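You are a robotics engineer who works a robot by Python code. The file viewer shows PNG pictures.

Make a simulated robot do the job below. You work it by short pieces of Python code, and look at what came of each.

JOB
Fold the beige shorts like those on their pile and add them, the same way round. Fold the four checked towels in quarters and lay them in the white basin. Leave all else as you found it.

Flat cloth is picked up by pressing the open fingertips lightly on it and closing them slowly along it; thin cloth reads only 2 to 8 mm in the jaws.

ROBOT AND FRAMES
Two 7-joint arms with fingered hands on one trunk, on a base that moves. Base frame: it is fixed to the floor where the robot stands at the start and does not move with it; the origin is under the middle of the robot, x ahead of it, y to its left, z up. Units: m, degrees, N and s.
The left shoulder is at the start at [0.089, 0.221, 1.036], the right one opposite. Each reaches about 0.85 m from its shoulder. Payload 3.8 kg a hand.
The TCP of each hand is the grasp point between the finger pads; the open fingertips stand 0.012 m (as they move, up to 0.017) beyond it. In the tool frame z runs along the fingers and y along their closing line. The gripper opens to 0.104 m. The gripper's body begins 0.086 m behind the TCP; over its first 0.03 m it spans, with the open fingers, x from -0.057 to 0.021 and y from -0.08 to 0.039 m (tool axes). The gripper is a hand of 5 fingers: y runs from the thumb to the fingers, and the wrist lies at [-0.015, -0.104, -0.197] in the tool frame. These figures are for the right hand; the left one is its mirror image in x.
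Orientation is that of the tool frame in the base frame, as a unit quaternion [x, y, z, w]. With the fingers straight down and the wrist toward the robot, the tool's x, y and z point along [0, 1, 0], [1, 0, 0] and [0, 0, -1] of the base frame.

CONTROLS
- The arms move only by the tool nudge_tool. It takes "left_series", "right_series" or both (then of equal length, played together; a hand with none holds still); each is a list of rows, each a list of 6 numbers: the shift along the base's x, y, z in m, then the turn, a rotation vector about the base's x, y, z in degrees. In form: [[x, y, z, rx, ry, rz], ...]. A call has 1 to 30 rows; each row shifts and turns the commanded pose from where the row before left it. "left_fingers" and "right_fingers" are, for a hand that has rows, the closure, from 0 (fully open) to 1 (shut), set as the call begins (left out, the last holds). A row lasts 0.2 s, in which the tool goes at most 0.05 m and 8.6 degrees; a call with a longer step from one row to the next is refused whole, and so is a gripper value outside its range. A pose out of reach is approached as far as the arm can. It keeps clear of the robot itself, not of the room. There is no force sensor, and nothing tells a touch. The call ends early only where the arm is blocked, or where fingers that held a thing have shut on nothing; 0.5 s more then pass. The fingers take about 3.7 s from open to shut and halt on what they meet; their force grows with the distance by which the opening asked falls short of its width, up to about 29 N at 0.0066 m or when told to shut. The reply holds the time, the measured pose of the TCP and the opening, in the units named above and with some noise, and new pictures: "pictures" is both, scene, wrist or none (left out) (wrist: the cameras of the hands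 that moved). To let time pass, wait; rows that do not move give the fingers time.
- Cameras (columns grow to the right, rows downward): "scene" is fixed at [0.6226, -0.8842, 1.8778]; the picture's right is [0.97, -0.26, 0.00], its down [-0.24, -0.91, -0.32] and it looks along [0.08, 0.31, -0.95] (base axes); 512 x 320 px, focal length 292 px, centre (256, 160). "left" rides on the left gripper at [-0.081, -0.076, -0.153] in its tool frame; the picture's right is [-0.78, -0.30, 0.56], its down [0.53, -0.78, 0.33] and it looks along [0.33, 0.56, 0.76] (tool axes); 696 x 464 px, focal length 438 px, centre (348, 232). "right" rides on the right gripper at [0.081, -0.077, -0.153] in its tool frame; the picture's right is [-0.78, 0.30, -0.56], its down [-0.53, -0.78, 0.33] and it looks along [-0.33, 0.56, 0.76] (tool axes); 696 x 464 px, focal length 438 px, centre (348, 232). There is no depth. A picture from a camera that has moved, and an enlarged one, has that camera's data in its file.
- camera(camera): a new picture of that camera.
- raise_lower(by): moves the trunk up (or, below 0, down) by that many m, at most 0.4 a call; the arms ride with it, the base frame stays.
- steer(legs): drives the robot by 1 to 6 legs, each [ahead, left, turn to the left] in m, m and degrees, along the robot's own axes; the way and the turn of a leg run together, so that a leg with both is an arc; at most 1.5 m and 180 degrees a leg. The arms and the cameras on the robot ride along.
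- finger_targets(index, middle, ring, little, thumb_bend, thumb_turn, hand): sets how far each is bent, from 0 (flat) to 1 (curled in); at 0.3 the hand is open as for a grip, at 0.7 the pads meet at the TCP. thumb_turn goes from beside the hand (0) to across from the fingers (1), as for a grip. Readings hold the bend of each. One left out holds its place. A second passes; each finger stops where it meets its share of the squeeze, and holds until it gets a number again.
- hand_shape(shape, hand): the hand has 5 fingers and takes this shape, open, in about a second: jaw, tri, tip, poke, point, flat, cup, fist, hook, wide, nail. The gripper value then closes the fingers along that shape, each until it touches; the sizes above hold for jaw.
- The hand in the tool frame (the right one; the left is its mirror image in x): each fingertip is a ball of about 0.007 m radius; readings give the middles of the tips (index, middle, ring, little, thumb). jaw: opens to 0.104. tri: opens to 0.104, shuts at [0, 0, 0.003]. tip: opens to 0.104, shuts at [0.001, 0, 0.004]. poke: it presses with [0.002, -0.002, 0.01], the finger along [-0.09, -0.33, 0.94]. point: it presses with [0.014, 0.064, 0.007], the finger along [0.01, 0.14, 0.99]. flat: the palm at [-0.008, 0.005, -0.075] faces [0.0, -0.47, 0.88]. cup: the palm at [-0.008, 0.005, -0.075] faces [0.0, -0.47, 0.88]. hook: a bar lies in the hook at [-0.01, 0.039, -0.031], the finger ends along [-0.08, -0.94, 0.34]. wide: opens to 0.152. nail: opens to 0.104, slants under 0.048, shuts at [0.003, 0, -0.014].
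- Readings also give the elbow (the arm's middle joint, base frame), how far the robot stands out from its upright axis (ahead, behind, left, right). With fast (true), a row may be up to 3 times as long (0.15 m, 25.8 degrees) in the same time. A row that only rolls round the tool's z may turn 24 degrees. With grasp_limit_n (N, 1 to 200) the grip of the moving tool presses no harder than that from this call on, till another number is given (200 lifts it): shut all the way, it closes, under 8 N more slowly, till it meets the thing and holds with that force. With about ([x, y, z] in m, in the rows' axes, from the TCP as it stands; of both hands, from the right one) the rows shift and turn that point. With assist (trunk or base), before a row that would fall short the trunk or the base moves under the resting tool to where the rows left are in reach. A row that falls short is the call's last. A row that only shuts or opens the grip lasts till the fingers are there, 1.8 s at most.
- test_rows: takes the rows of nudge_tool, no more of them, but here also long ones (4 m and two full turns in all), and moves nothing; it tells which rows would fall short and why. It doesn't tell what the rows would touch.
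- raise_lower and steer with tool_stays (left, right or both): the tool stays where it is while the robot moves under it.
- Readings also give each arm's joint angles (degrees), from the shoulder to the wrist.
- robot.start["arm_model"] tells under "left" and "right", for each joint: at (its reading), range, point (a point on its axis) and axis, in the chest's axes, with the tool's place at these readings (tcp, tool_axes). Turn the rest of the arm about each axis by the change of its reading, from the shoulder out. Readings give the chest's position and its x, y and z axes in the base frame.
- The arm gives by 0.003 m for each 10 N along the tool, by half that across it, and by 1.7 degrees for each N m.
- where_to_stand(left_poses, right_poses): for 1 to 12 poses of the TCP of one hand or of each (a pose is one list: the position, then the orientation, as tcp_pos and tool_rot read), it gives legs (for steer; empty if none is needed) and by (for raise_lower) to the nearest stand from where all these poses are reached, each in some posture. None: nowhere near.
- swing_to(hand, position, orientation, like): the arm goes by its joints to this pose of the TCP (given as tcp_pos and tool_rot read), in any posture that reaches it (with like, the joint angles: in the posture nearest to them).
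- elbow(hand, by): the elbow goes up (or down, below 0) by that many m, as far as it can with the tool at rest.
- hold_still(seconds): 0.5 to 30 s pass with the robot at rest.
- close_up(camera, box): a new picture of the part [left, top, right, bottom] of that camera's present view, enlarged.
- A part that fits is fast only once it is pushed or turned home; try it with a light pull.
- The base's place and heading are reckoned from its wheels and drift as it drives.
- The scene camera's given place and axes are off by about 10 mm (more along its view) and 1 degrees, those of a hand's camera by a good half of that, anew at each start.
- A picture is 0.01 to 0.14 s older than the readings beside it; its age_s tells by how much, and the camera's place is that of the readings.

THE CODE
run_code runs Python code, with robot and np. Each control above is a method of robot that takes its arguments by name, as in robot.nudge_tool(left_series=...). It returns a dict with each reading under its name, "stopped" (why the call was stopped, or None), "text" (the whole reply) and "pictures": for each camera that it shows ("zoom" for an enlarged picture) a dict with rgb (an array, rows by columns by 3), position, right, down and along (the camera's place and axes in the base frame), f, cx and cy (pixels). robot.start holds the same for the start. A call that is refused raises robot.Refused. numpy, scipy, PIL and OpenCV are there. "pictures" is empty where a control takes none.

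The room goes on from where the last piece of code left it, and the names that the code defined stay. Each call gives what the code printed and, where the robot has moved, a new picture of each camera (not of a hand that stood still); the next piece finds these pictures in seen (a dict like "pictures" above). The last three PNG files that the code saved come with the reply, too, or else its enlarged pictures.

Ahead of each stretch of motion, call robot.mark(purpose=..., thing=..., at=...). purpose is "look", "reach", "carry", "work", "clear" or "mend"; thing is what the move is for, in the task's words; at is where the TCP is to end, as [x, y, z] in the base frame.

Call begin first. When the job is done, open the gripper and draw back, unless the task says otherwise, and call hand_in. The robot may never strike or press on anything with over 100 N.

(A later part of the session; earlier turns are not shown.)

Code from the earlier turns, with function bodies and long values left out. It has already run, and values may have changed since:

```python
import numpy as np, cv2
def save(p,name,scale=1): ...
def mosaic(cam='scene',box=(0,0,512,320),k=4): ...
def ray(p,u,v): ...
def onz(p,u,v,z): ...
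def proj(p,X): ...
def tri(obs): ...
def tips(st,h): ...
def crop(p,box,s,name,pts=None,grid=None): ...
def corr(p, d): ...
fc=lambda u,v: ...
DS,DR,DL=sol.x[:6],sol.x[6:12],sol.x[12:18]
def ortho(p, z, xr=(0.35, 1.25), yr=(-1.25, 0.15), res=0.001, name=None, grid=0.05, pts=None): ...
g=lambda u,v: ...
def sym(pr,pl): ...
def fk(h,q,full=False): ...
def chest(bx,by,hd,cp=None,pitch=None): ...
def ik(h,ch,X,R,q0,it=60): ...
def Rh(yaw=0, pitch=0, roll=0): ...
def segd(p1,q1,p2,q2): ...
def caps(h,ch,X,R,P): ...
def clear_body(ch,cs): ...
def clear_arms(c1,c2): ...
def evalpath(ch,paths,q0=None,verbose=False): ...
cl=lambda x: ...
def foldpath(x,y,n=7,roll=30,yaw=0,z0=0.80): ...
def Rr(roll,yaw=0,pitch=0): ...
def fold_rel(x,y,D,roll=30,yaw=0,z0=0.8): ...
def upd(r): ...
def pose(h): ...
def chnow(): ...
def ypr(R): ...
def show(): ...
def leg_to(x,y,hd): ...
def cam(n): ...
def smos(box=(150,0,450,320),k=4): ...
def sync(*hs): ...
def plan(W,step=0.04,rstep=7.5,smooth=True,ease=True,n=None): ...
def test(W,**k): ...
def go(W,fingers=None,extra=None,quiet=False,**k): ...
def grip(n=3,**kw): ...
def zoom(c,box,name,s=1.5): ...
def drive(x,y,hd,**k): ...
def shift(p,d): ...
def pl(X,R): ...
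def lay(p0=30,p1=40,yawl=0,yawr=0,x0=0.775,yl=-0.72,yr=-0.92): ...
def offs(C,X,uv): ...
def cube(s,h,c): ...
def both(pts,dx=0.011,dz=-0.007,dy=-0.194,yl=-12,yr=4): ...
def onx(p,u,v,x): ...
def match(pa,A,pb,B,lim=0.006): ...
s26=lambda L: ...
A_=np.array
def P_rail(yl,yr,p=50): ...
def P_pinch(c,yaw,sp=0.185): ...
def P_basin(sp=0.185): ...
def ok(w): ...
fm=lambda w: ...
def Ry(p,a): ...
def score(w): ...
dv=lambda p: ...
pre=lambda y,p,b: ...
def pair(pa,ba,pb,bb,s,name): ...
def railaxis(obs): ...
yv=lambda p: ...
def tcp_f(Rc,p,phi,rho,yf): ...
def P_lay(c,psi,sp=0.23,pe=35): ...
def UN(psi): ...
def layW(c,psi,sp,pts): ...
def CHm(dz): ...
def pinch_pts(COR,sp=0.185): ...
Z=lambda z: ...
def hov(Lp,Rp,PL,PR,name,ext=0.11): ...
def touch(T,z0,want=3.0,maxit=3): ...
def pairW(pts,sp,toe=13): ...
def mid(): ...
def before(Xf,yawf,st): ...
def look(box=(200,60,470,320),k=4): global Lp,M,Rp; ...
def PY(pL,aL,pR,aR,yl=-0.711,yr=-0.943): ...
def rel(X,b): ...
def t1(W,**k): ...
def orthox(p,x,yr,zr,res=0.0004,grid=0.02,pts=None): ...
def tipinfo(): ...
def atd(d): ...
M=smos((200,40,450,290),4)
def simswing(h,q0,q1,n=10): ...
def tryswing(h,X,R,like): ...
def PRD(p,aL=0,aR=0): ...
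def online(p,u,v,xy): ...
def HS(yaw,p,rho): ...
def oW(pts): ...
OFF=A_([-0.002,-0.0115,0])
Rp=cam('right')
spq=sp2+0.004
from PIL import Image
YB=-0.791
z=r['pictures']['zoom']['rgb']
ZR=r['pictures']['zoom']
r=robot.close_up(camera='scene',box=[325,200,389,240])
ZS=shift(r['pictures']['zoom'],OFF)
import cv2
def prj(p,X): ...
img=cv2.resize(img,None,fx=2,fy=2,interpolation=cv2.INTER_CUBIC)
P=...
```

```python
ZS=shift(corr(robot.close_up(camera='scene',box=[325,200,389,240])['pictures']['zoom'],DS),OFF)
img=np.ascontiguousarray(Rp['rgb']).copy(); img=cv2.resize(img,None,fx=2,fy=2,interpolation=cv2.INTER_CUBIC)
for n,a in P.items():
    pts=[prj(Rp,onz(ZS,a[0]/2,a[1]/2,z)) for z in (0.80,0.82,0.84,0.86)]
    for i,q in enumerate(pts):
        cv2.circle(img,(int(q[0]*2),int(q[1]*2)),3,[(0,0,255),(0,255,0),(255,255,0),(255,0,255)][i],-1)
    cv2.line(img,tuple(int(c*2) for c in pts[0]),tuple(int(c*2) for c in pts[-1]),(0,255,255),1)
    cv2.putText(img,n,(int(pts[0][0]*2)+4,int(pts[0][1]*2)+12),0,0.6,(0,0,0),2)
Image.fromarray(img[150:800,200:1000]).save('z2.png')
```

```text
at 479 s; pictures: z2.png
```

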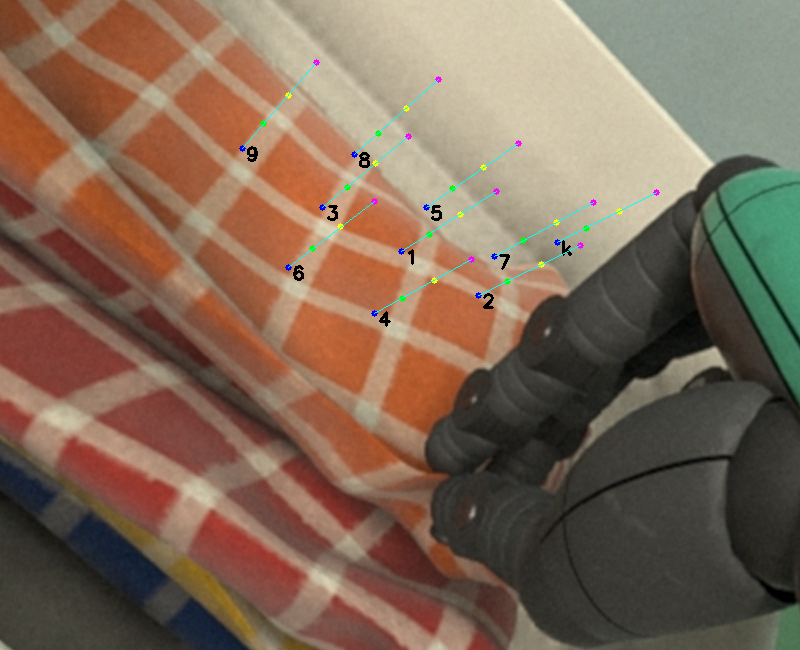

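```python
robot.mark(purpose='mend',thing='orange checked towel (tucked corner)',at=[1.006,-0.826,0.975])
PP=[(0.925,YB,0.895,0,21),(0.965,YB,0.933,0,33),(0.998,YB-0.005,0.968,0,41),(1.006,-0.826,0.978,0,43)]
W=pairW(PP,spq); t=t1(W,step=0.02); print(t)
if t.startswith('every'):
    go(W,step=0.02)
    look((270,130,420,280),6)
```

```text
every row is in reach
left fingertips at the last pose, as now bent (base frame): [[1.008, -0.744, 0.985], [1.011, -0.73, 0.985], [1.009, -0.708, 0.985], [1.005, -0.693, 0.995], [0.998, -0.735, 0.977]]
right fingertips at the last pose, as now bent (base frame): [[1.011, -0.905, 0.977], [1.011, -0.921, 0.977], [1.012, -0.941, 0.977], [1.009, -0.957, 0.988], [1.002, -0.915, 0.971]]
left [ 1.0029 -0.7361  0.9858] d(mm) [-3.1 -0.7  0.8] ypr [-13.1  43.2   0. ] w 0.0 bend [0.68, 0.7, 0.72, 0.72, 0.7, 1.0]
right [ 1.0061 -0.9133  0.9767] d(mm) [ 0.1  3.3 -1.3] ypr [13.5 43.5 -0.8] w 0.0 bend [0.69, 0.71, 0.72, 0.72, 0.69, 1.0]
at 482 s; pictures: scene, right, left, m.png
```

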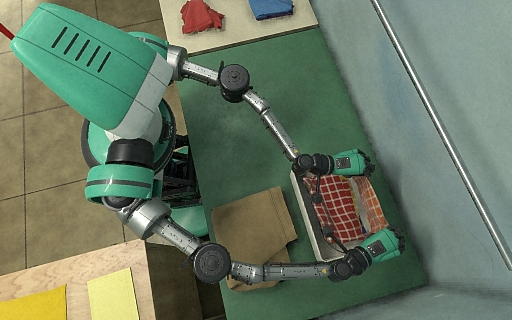

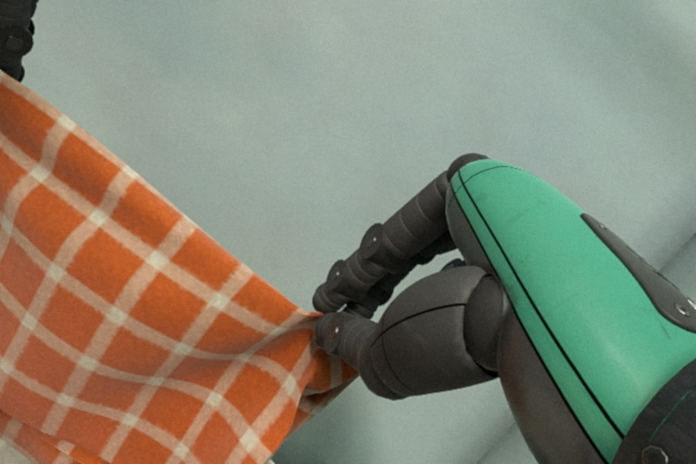

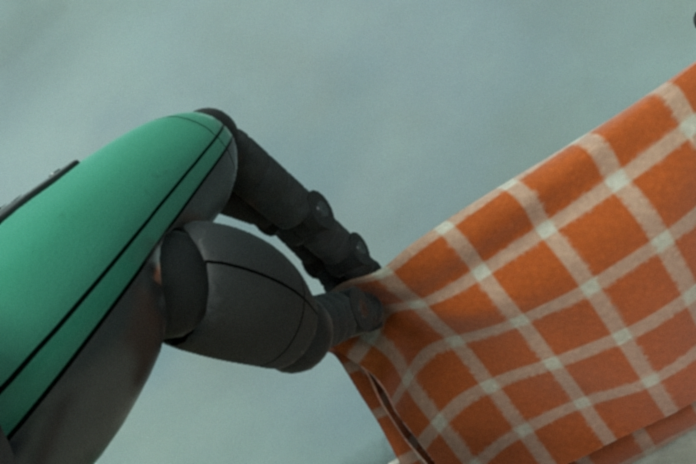

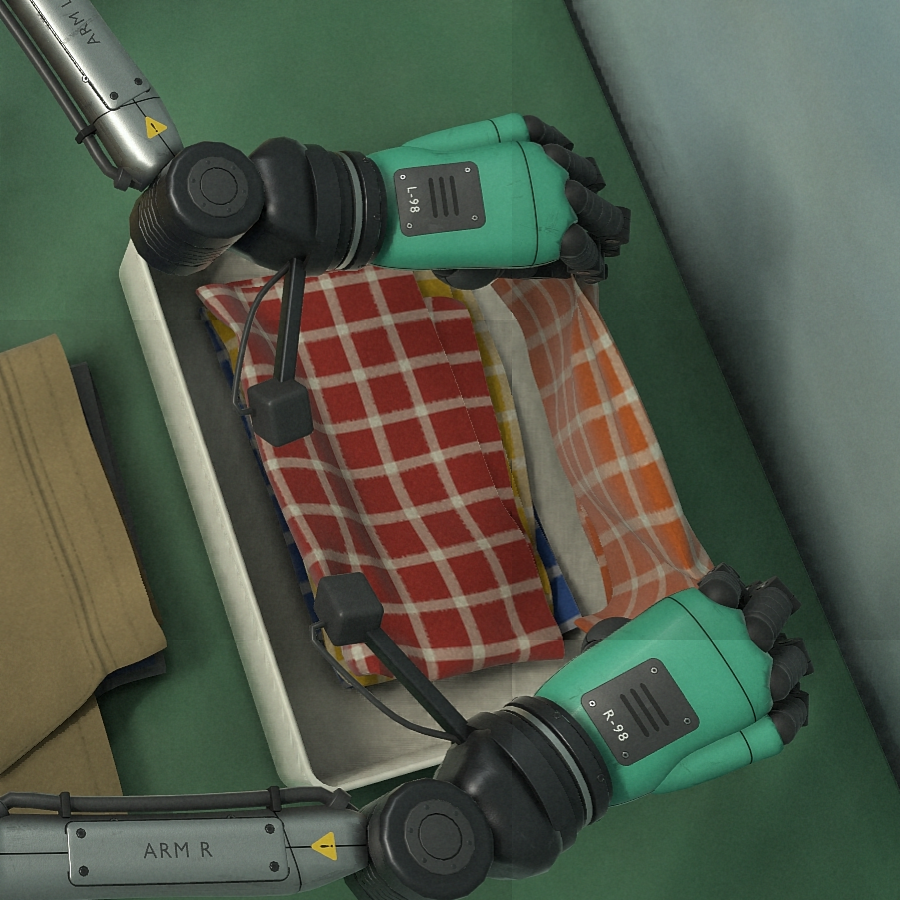

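```python
Ms=shift(M,OFF)
for n,(u,v,z) in dict(tip=(577,622,0.84),base=(612,615,0.84),mid=(570,490,0.84),redc=(565,657,0.805),redfar=(520,520,0.81),bluec=(583,622,0.795),yel=(545,580,0.80)).items(): print(n,onz(Ms,u,v,z).round(3))
zoom('scene',[350,215,390,245],'z1.png',2);
```

```text
tip [ 0.996 -0.905  0.84 ]
base [ 1.017 -0.906  0.84 ]
mid [ 1.019 -0.834  0.84 ]
redc [ 0.995 -0.922  0.805]
redfar [ 0.996 -0.841  0.81 ]
bluec [ 1.016 -0.907  0.795]
yel [ 1.001 -0.878  0.8  ]
at 482 s; pictures: z1.png
```

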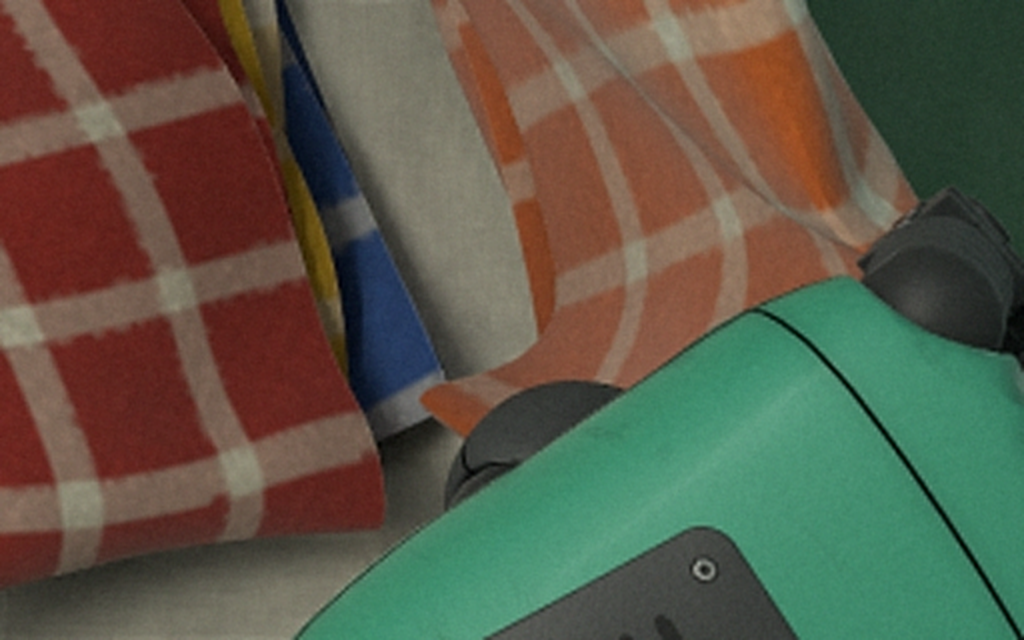

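```python
robot.mark(purpose='mend',thing='orange checked towel (tucked corner)',at=[0.992,-0.787,0.932])
go(pairW([(0.994,-0.829,0.958,0,42),(0.992,-0.828,0.938,0,40),(0.992,-0.81,0.934,0,39),(0.992,-0.787,0.932,0,38)],spq),step=0.012)
look((270,130,420,280),6)
zoom('scene',[335,205,385,240],'z1.png',2);
```

```text
left [ 0.9896 -0.6967  0.9393] d(mm) [-2.4 -0.3  0.3] ypr [-13.3  38.6   0.2] w 0.0 bend [0.68, 0.7, 0.72, 0.72, 0.7, 1.0]
right [ 0.9927 -0.8741  0.931 ] d(mm) [ 0.7  3.5 -1. ] ypr [13.2 38.5 -0.4] w 0.0 bend [0.69, 0.71, 0.72, 0.72, 0.69, 1.0]
at 485 s; pictures: scene, right, left, m.png, z1.png
```

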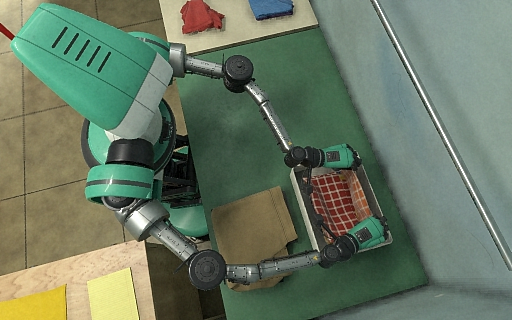

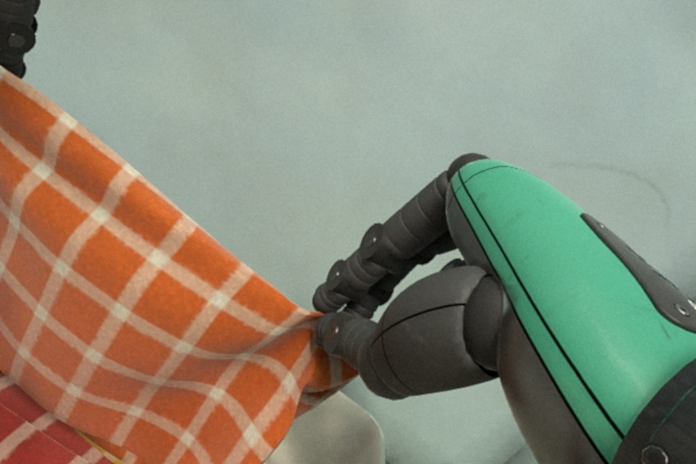

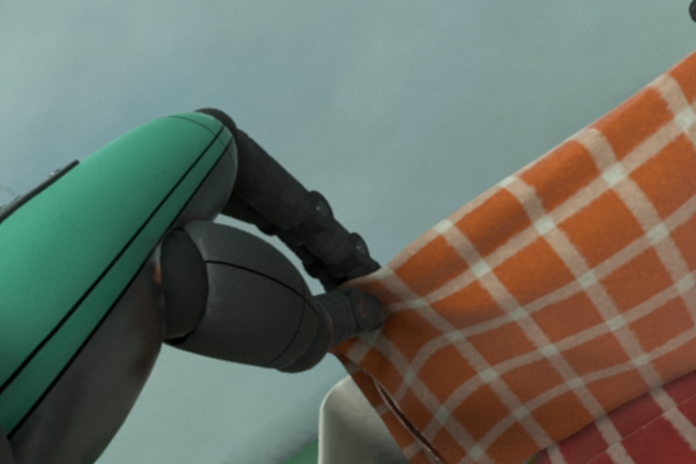

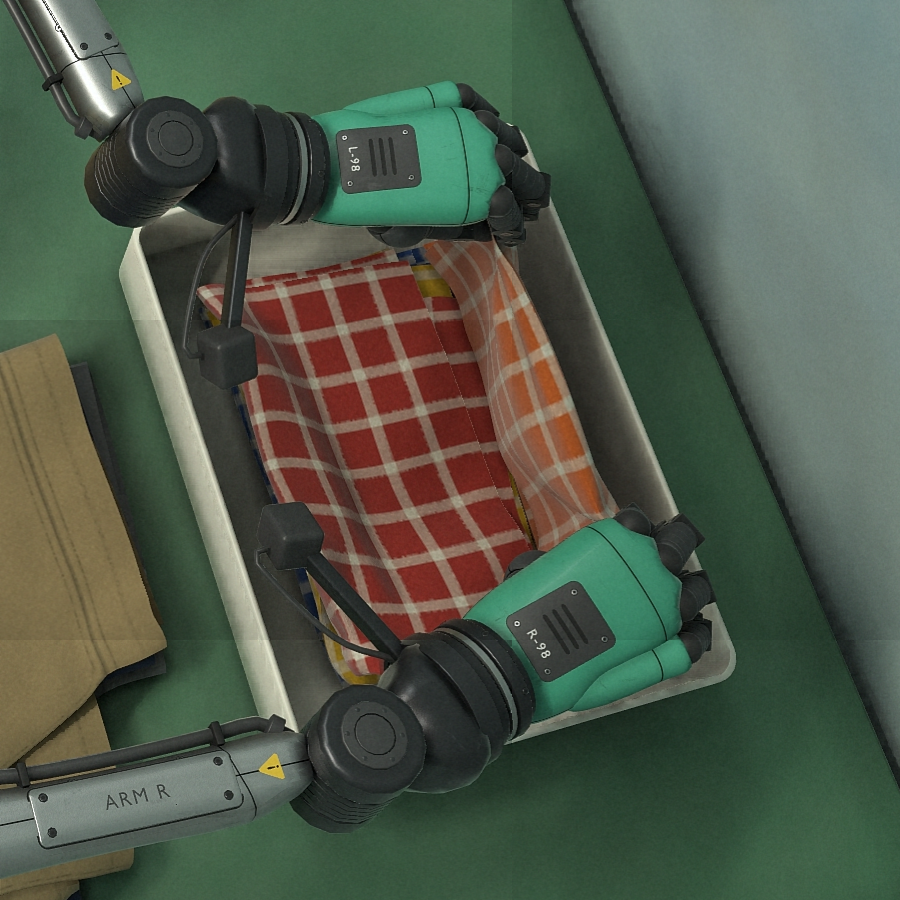

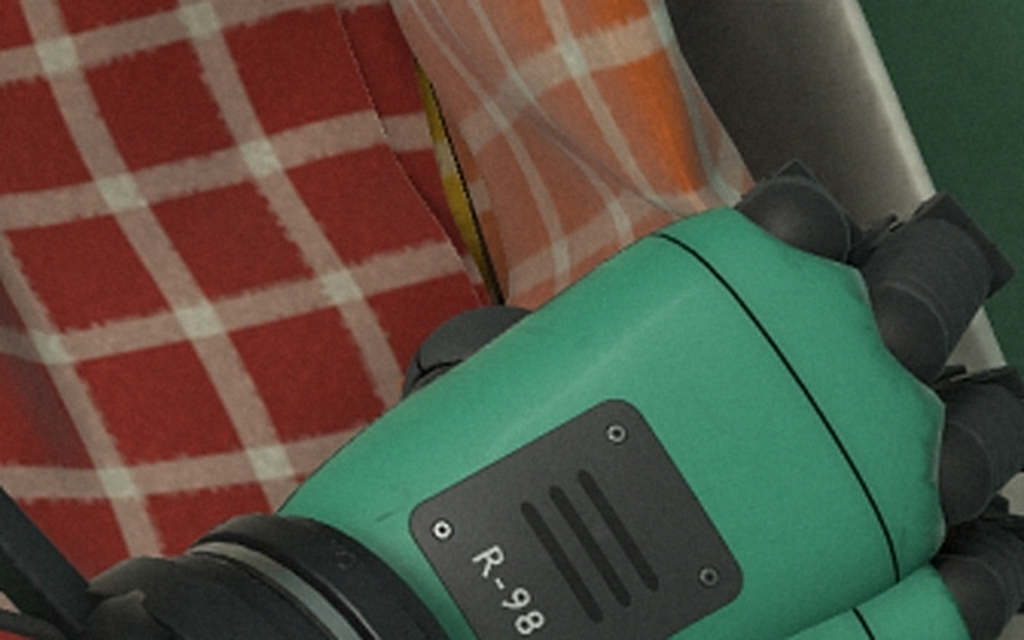

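```python
robot.mark(purpose='carry',thing='orange checked towel into the white basin',at=[0.898,-0.785,0.852])
go(pairW([(0.968,-0.785,0.917,0,32),(0.94,-0.784,0.895,0,23),(0.915,-0.785,0.868,0,14),(0.899,-0.786,0.852,0,9)],spq),step=0.02)
look((270,130,420,280),6)
ortho(shift(M,OFF),0.82,(0.80,1.08),(-0.98,-0.60),0.0005,grid=0.05,name='o.png');
```

```text
left [ 0.8966 -0.6958  0.8591] d(mm) [-2.4 -0.4  0.1] ypr [-13.    9.5  -0.1] w 0.0 bend [0.68, 0.7, 0.72, 0.72, 0.7, 1.0]
right [ 0.8993 -0.8731  0.8514] d(mm) [ 0.3  3.5 -0.6] ypr [13.2  9.4 -0.4] w 0.0 bend [0.69, 0.71, 0.72, 0.72, 0.69, 1.0]
at 487 s; pictures: scene, right, left, m.png, o.png
```

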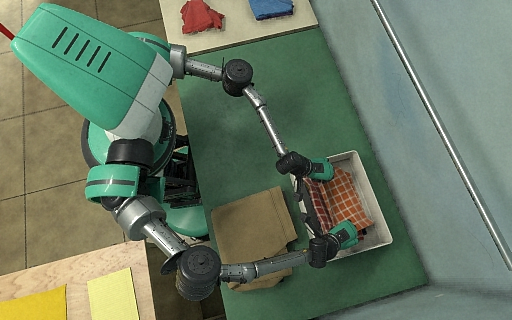

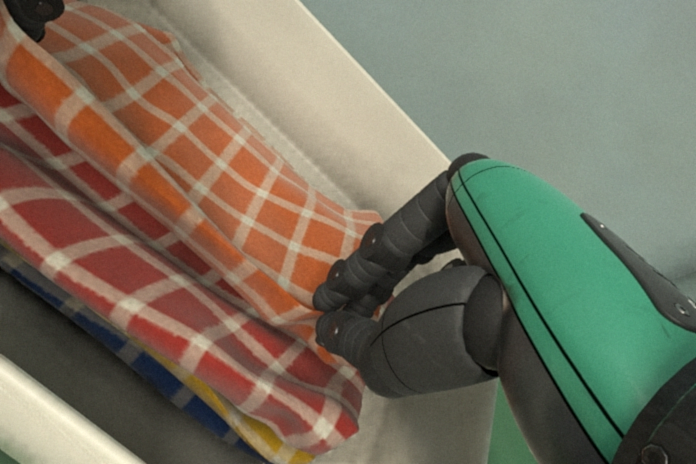

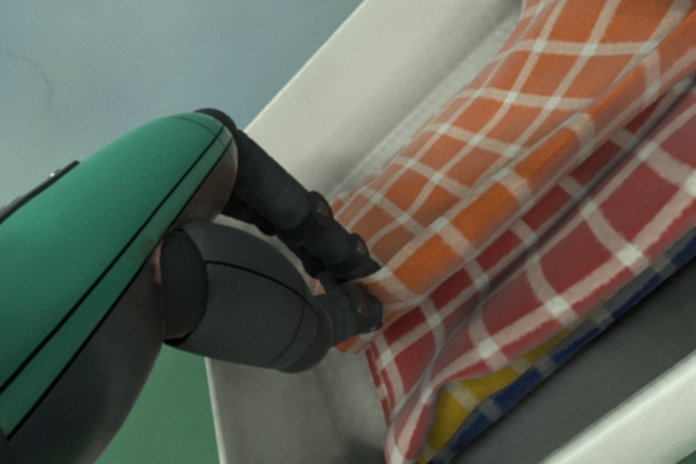

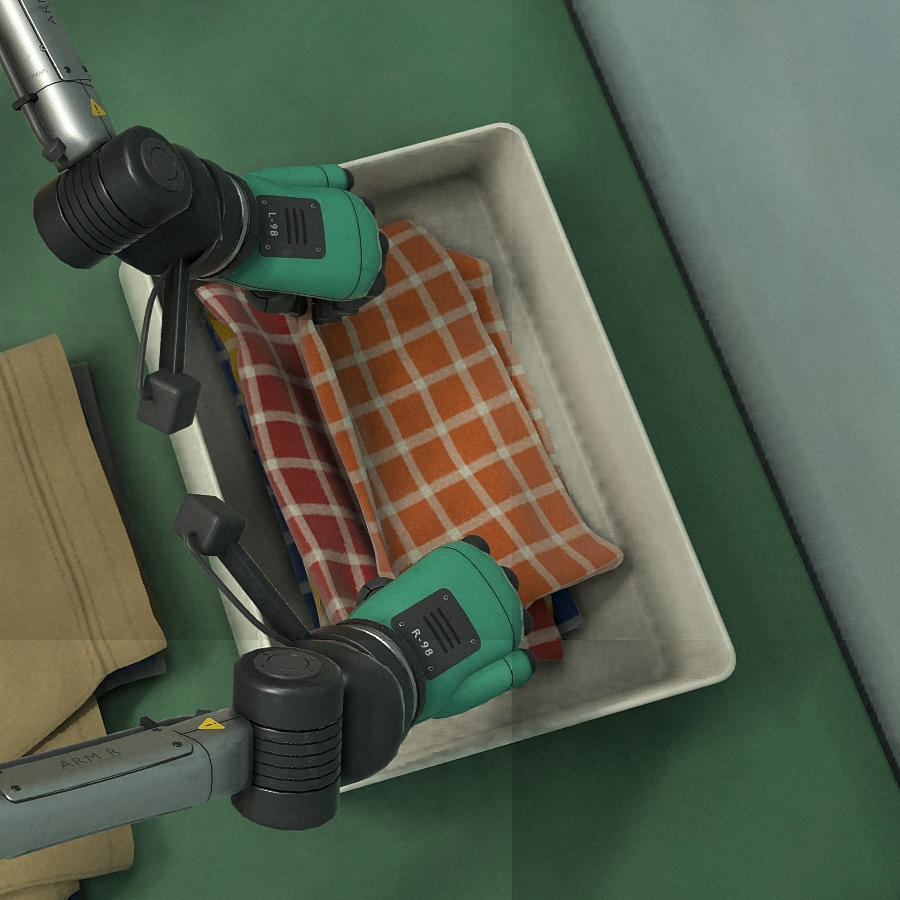

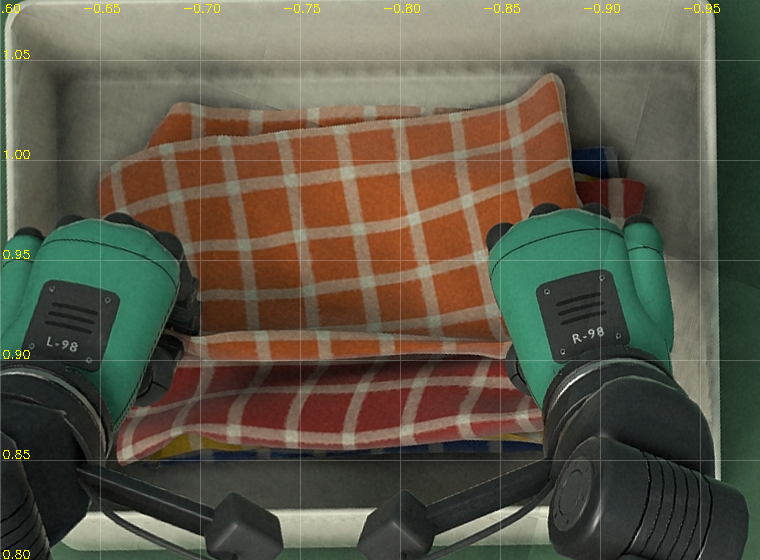

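```python
zoom('scene',[320,158,368,188],'z1.png',2); zoom('scene',[335,200,383,230],'z2.png',2); zoom('right',[0,0,300,200],'z3.png',1.5);
```

```text
at 487 s; pictures: z1.png, z2.png, z3.png
```

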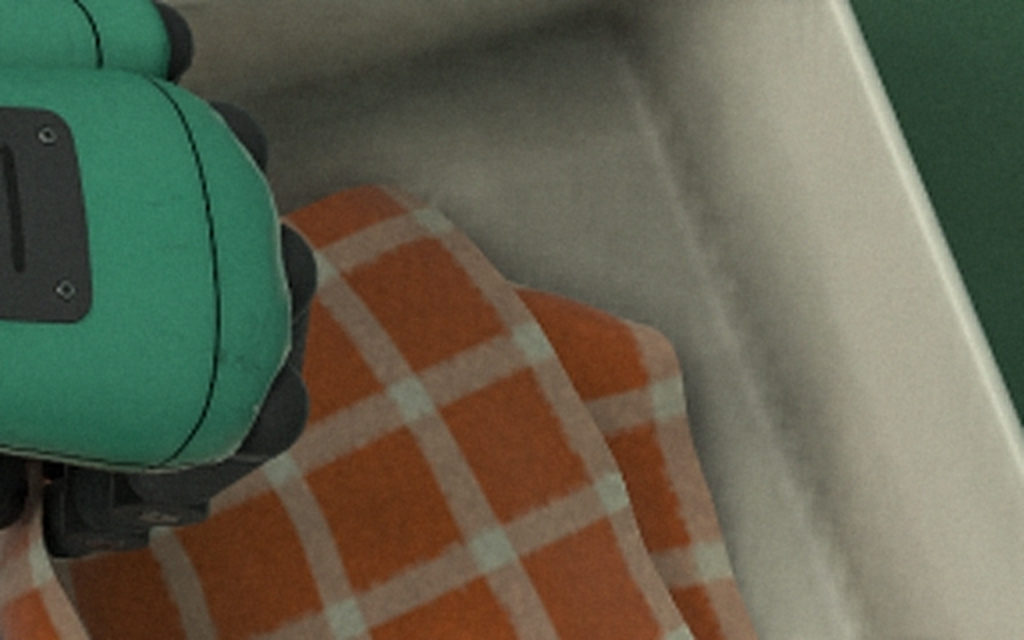

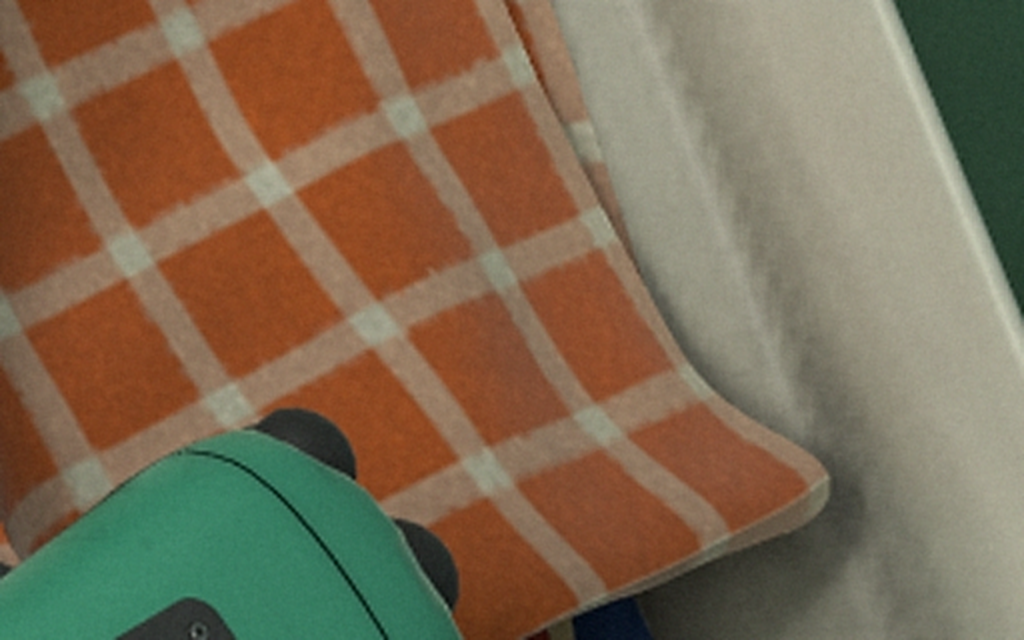

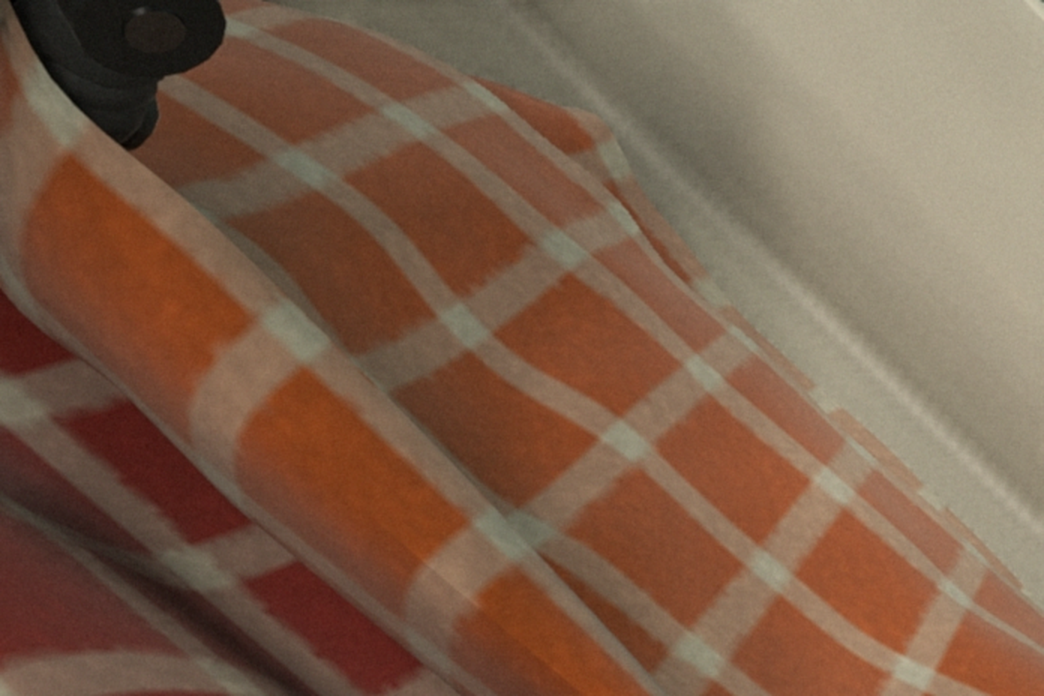

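```python
ZS=shift(zoom('scene',[335,200,383,230],'z2.png',2),OFF)
ZR=zoom('right',[200,120,440,280],'z3.png',1.5)
img=cv2.resize(np.ascontiguousarray(ZR['rgb']),None,fx=1.5,fy=1.5,interpolation=cv2.INTER_CUBIC)
P={'k':(825,475),'e1':(690,378),'e2':(600,228),'e3':(518,65),'d1':(597,425),'d2':(497,272),'d3':(402,115),'c1':(487,470),'c2':(377,325),'c3':(265,185),'b2':(228,405),'b3':(127,253)}
for n,a in P.items():
    pts=[prj(ZR,onz(ZS,a[0]/2,a[1]/2,z)) for z in (0.78,0.80,0.82,0.84)]
    for i,q in enumerate(pts):
        cv2.circle(img,(int(q[0]*1.5),int(q[1]*1.5)),4,[(0,0,0),(0,0,255),(0,255,0),(255,255,0)][i],-1)
    cv2.line(img,tuple(int(c*1.5) for c in pts[0]),tuple(int(c*1.5) for c in pts[-1]),(0,255,255),1)
    cv2.putText(img,n,(int(pts[0][0]*1.5)+4,int(pts[0][1]*1.5)+16),0,0.6,(0,0,0),2)
Image.fromarray(img).save('z1.png')
```

```text
at 487 s; pictures: z2.png, z3.png, z1.png
```

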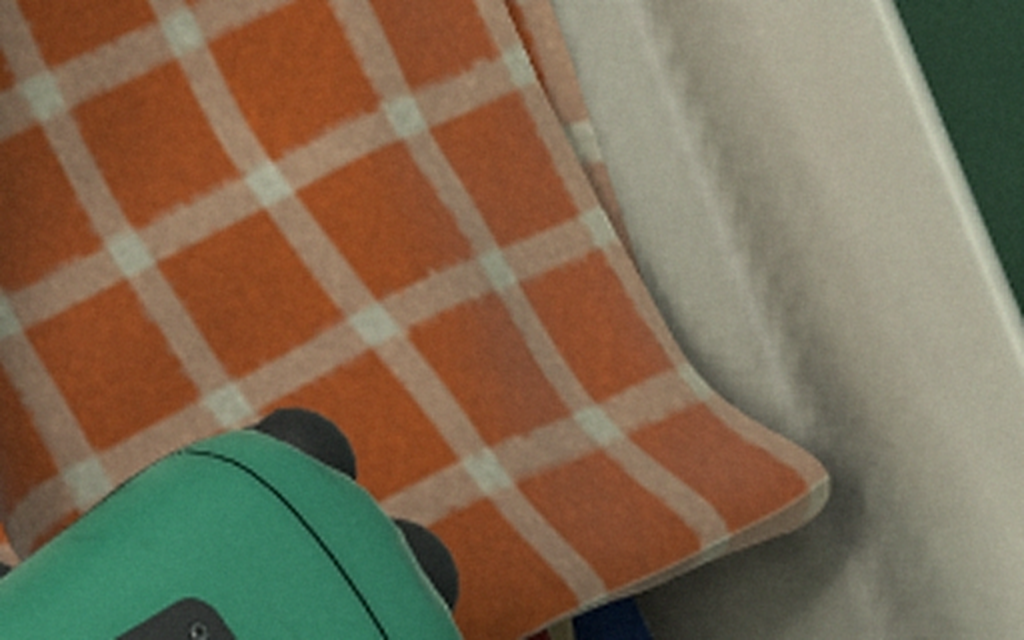

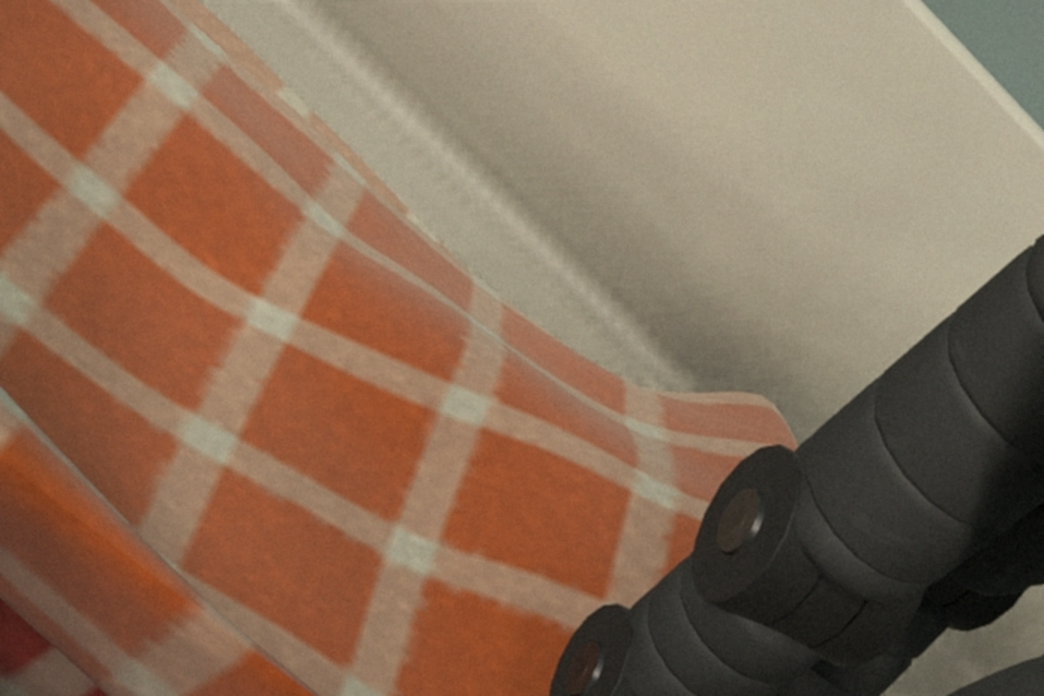

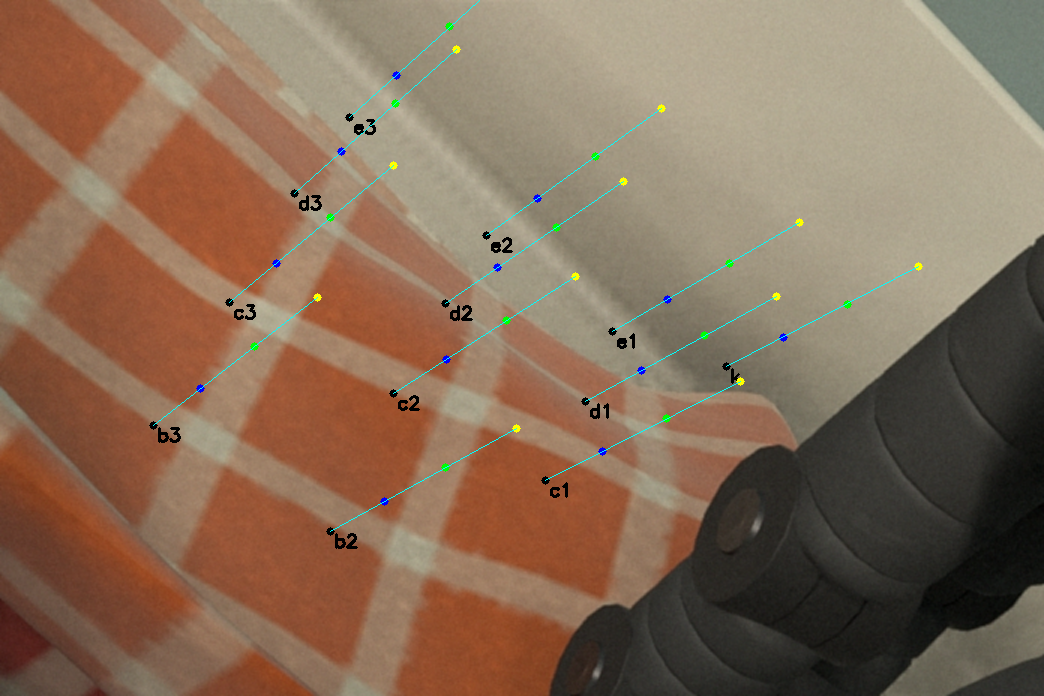

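```python
YB=-0.786
robot.mark(purpose='clear',thing='orange checked towel',at=[0.885,YB,0.96])
grip(n=2,left=0.66,right=0.66)
go(pairW([(0.888,YB,0.864,0,9),(0.884,YB,0.90,0,12),(0.884,YB,0.96,0,18)],spq),step=0.025)
look((270,130,420,280),6)
```

```text
left [ 0.8959 -0.6954  0.8595] d(mm) [-3.1 -0.   0.5] w 0.036 bend [0.57, 0.56, 0.57, 0.56, 0.57, 1.0] t 488.5
right [ 0.8994 -0.8735  0.8518] d(mm) [ 0.4  3.1 -0.2] w 0.0355 bend [0.56, 0.57, 0.57, 0.57, 0.56, 1.0] t 488.5
left [ 0.8805 -0.6954  0.9675] d(mm) [-3.5 -0.   0.5] ypr [-13.1  18.3  -0.1] w 0.036 bend [0.57, 0.56, 0.57, 0.56, 0.57, 1.0]
right [ 0.8841 -0.8732  0.9599] d(mm) [ 0.1  3.4 -0.1] ypr [13.1 18.7 -0.3] w 0.0355 bend [0.56, 0.57, 0.57, 0.57, 0.56, 1.0]
at 490 s; pictures: scene, right, left, m.png
```

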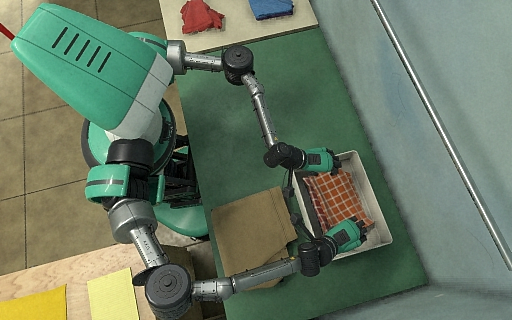

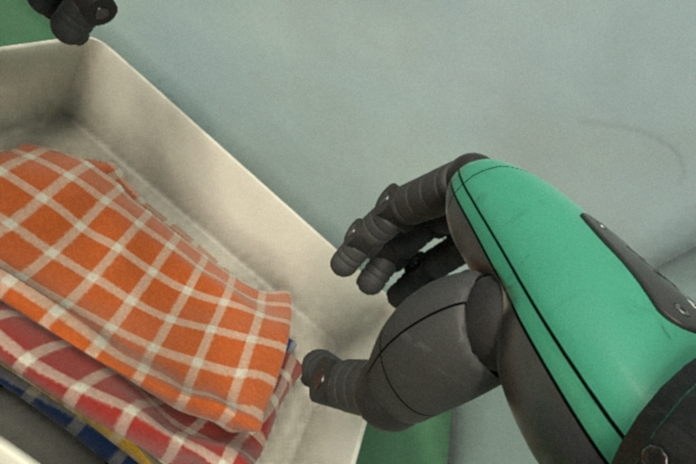

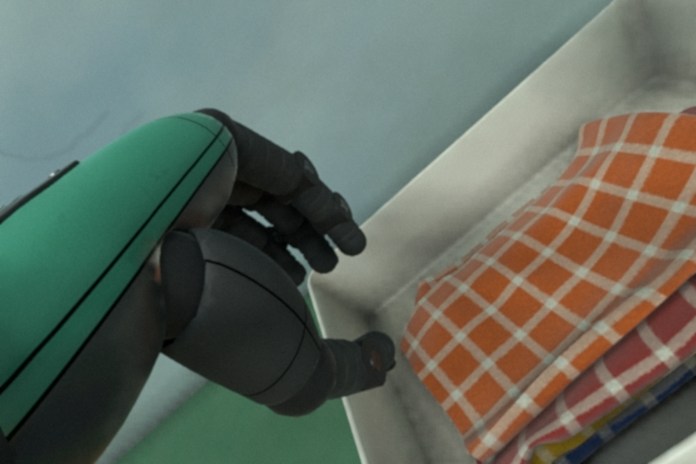

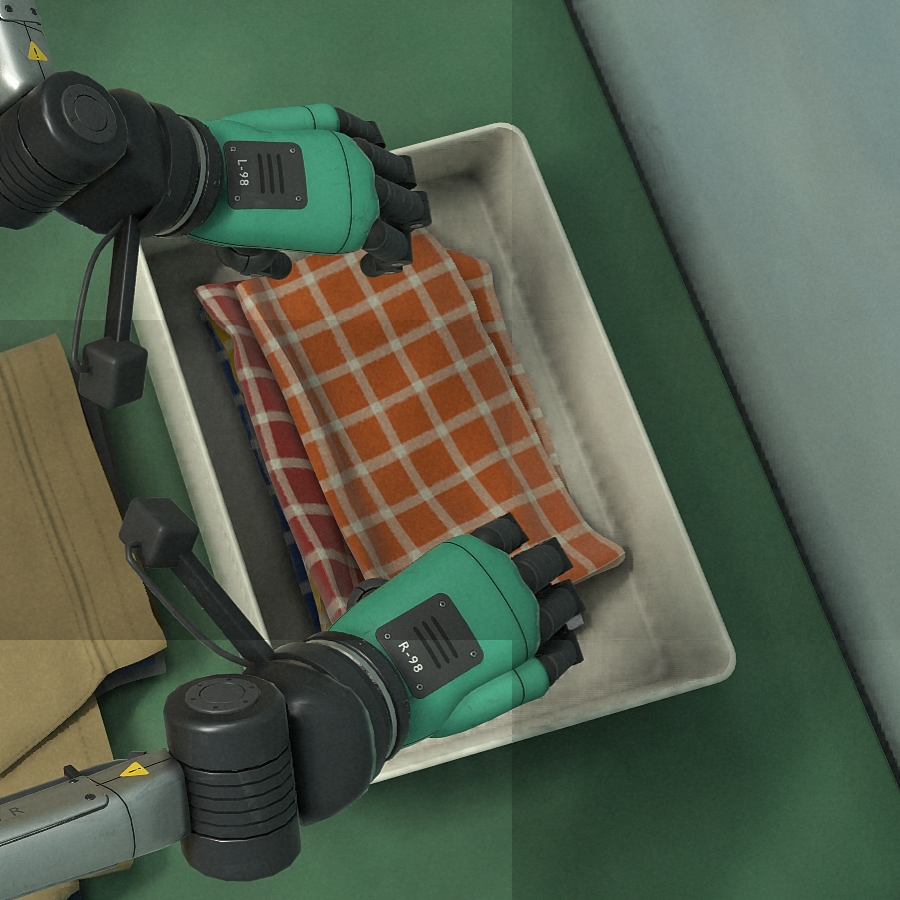

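```python
W={'left':[(A_([0.85,-0.64,1.02]),Rh(-13,30)),(A_([0.78,-0.45,1.06]),Rh(-13,45))],
   'right':[(A_([0.87,-0.87,1.02]),Rh(10,34)),(A_([0.80,-0.80,1.08]),Rh(0,52))]}
print(t1(W,step=0.04))
```

```text
left hand would fall short: row 8, 9 (row 8: joint 4 at its end (1 is at the shoulder); short by 0.003 m and 0.0 degrees; the last pose is in reach with the trunk moved by 0.1 m; with assist the robot looks for a place from which the rows are in reach)
left fingertips at the last pose, as now bent (base frame): [[0.796, -0.46, 1.076], [0.799, -0.444, 1.076], [0.8, -0.427, 1.078], [0.798, -0.41, 1.089], [0.761, -0.446, 1.04]]
right fingertips at the last pose, as now bent (base frame): [[0.818, -0.791, 1.097], [0.818, -0.808, 1.097], [0.815, -0.824, 1.1], [0.806, -0.838, 1.11], [0.787, -0.797, 1.057]]
at 490 s; pictures: scene
```

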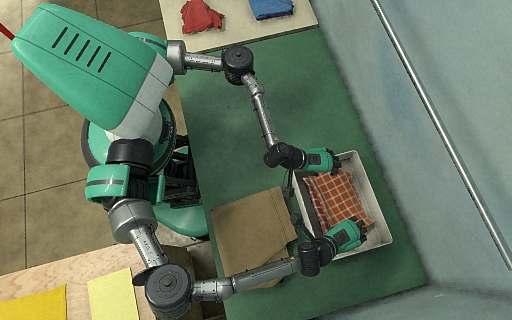

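```python
W={'left':[(A_([0.875,-0.68,1.05]),Rh(-13,34))],'right':[(A_([0.88,-0.86,1.045]),Rh(10,36))]}
t=t1(W,step=0.03); print(t)
if t.startswith('every'):
    robot.mark(purpose='clear',thing='white basin with the towels',at=[0.88,-0.86,1.045])
    go(W,fingers={'left':0,'right':0},step=0.03)
    robot.mark(purpose='clear',thing='white basin with the towels',at=[0.83,-0.575,1.045])
    drive(0.135,-0.355,5)
    look((200,130,420,310),5)
```

```text
every row is in reach
left fingertips at the last pose, as now bent (base frame): [[0.893, -0.691, 1.061], [0.897, -0.674, 1.061], [0.898, -0.658, 1.065], [0.898, -0.642, 1.076], [0.853, -0.675, 1.033]]
right fingertips at the last pose, as now bent (base frame): [[0.901, -0.847, 1.057], [0.904, -0.864, 1.057], [0.905, -0.88, 1.06], [0.901, -0.896, 1.072], [0.861, -0.86, 1.027]]
left [ 0.8713 -0.6797  1.0505] d(mm) [-3.7  0.3  0.5] ypr [-13.2  34.4   0. ] w 0.0982 bend [0.32, 0.3, 0.3, 0.34, 0.33, 0.98]
right [ 0.8811 -0.8566  1.0449] d(mm) [ 1.1  3.4 -0.1] ypr [10.3 36.8 -0.9] w 0.0982 bend [0.31, 0.3, 0.3, 0.34, 0.33, 0.98]
t 493.6 base [0.1368, -0.3548, 5.0] chest [0.1611, -0.3524, 1.1126] trunk [-0.187, 0.269]
  left [ 0.7598 -0.4105  1.0498] ypr [ 7.5 34.3  0.1] w 0.0982 q [104.7, 5.2, -85.9, 89.3, 22.6, -88.6, 84.7] elb [0.4719, -0.106, 1.127]
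  right [ 0.8307 -0.5726  1.0438] ypr [30.9 36.6 -0.5] w 0.0982 q [145.0, 63.2, -140.3, 95.3, -43.0, 6.7, 149.3] elb [0.3619, -0.809, 1.1923]
at 494 s; pictures: scene, right, left, m.png
```

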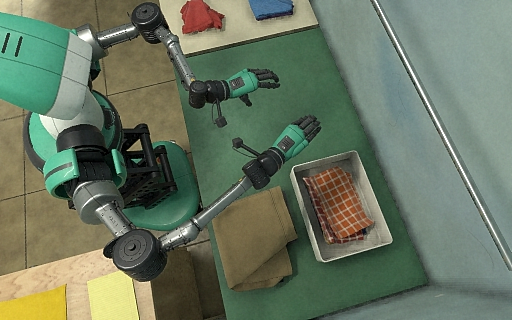

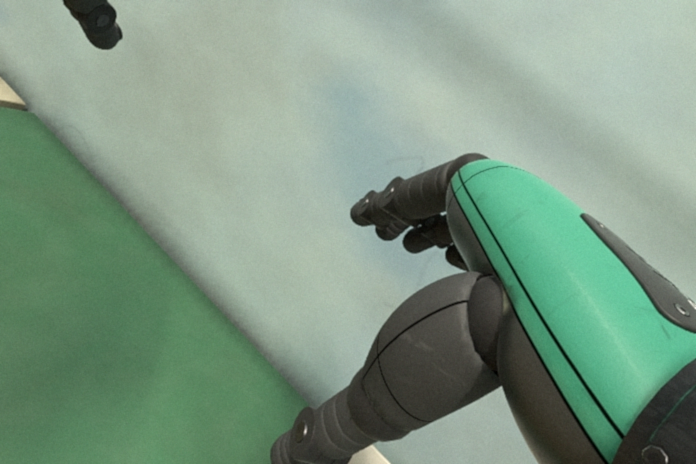

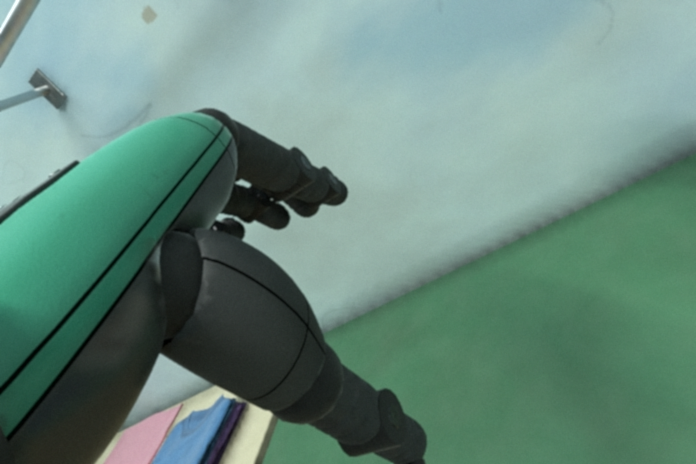

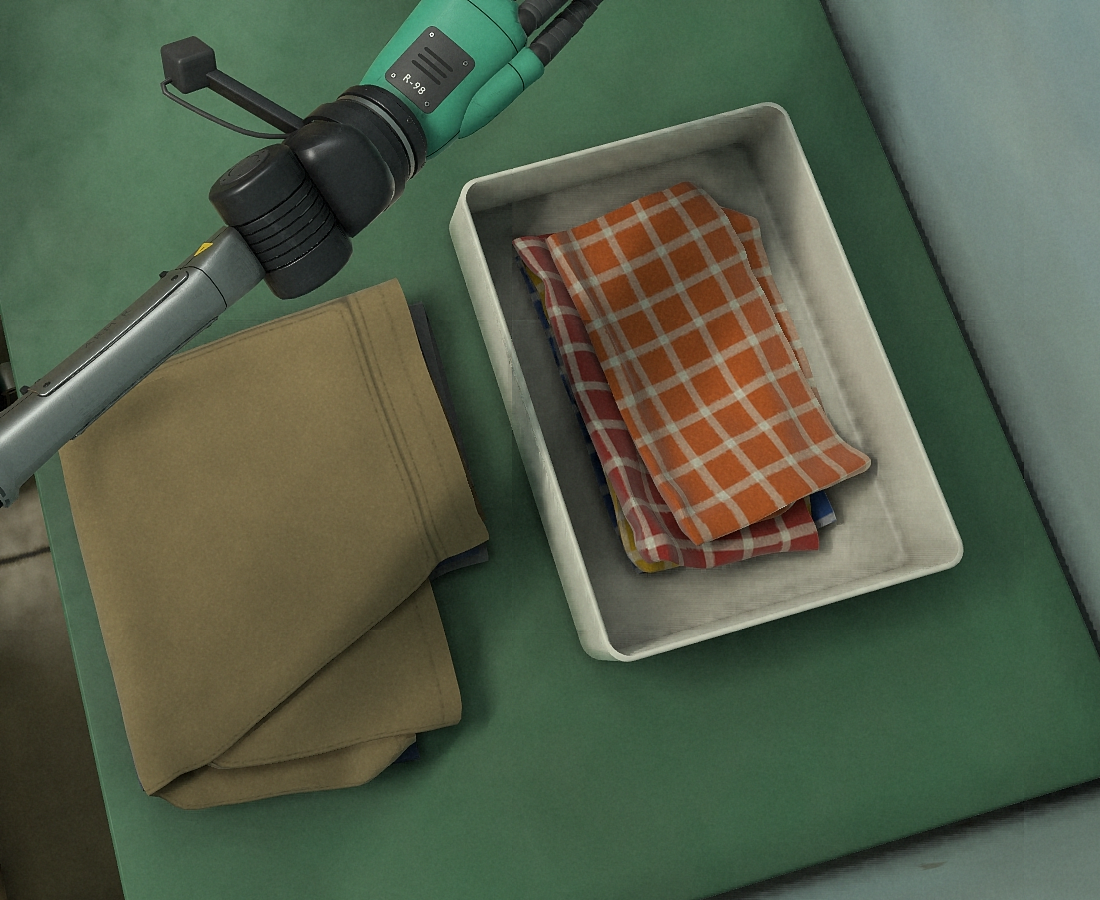

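```python
a=robot.start['pictures']['scene']['rgb']; b=robot.camera(camera='scene')['pictures']['scene']['rgb']
Image.fromarray(np.vstack([a,b])).resize((1024,1280),Image.LANCZOS).save('cmp.png')
zoom('scene',[318,205,382,250],'z1.png',2)
ortho(shift(M,OFF),0.82,(0.45,1.08),(-1.02,-0.58),0.0007,grid=0.05,name='o.png');
```

```text
at 494 s; pictures: cmp.png, z1.png, o.png
```

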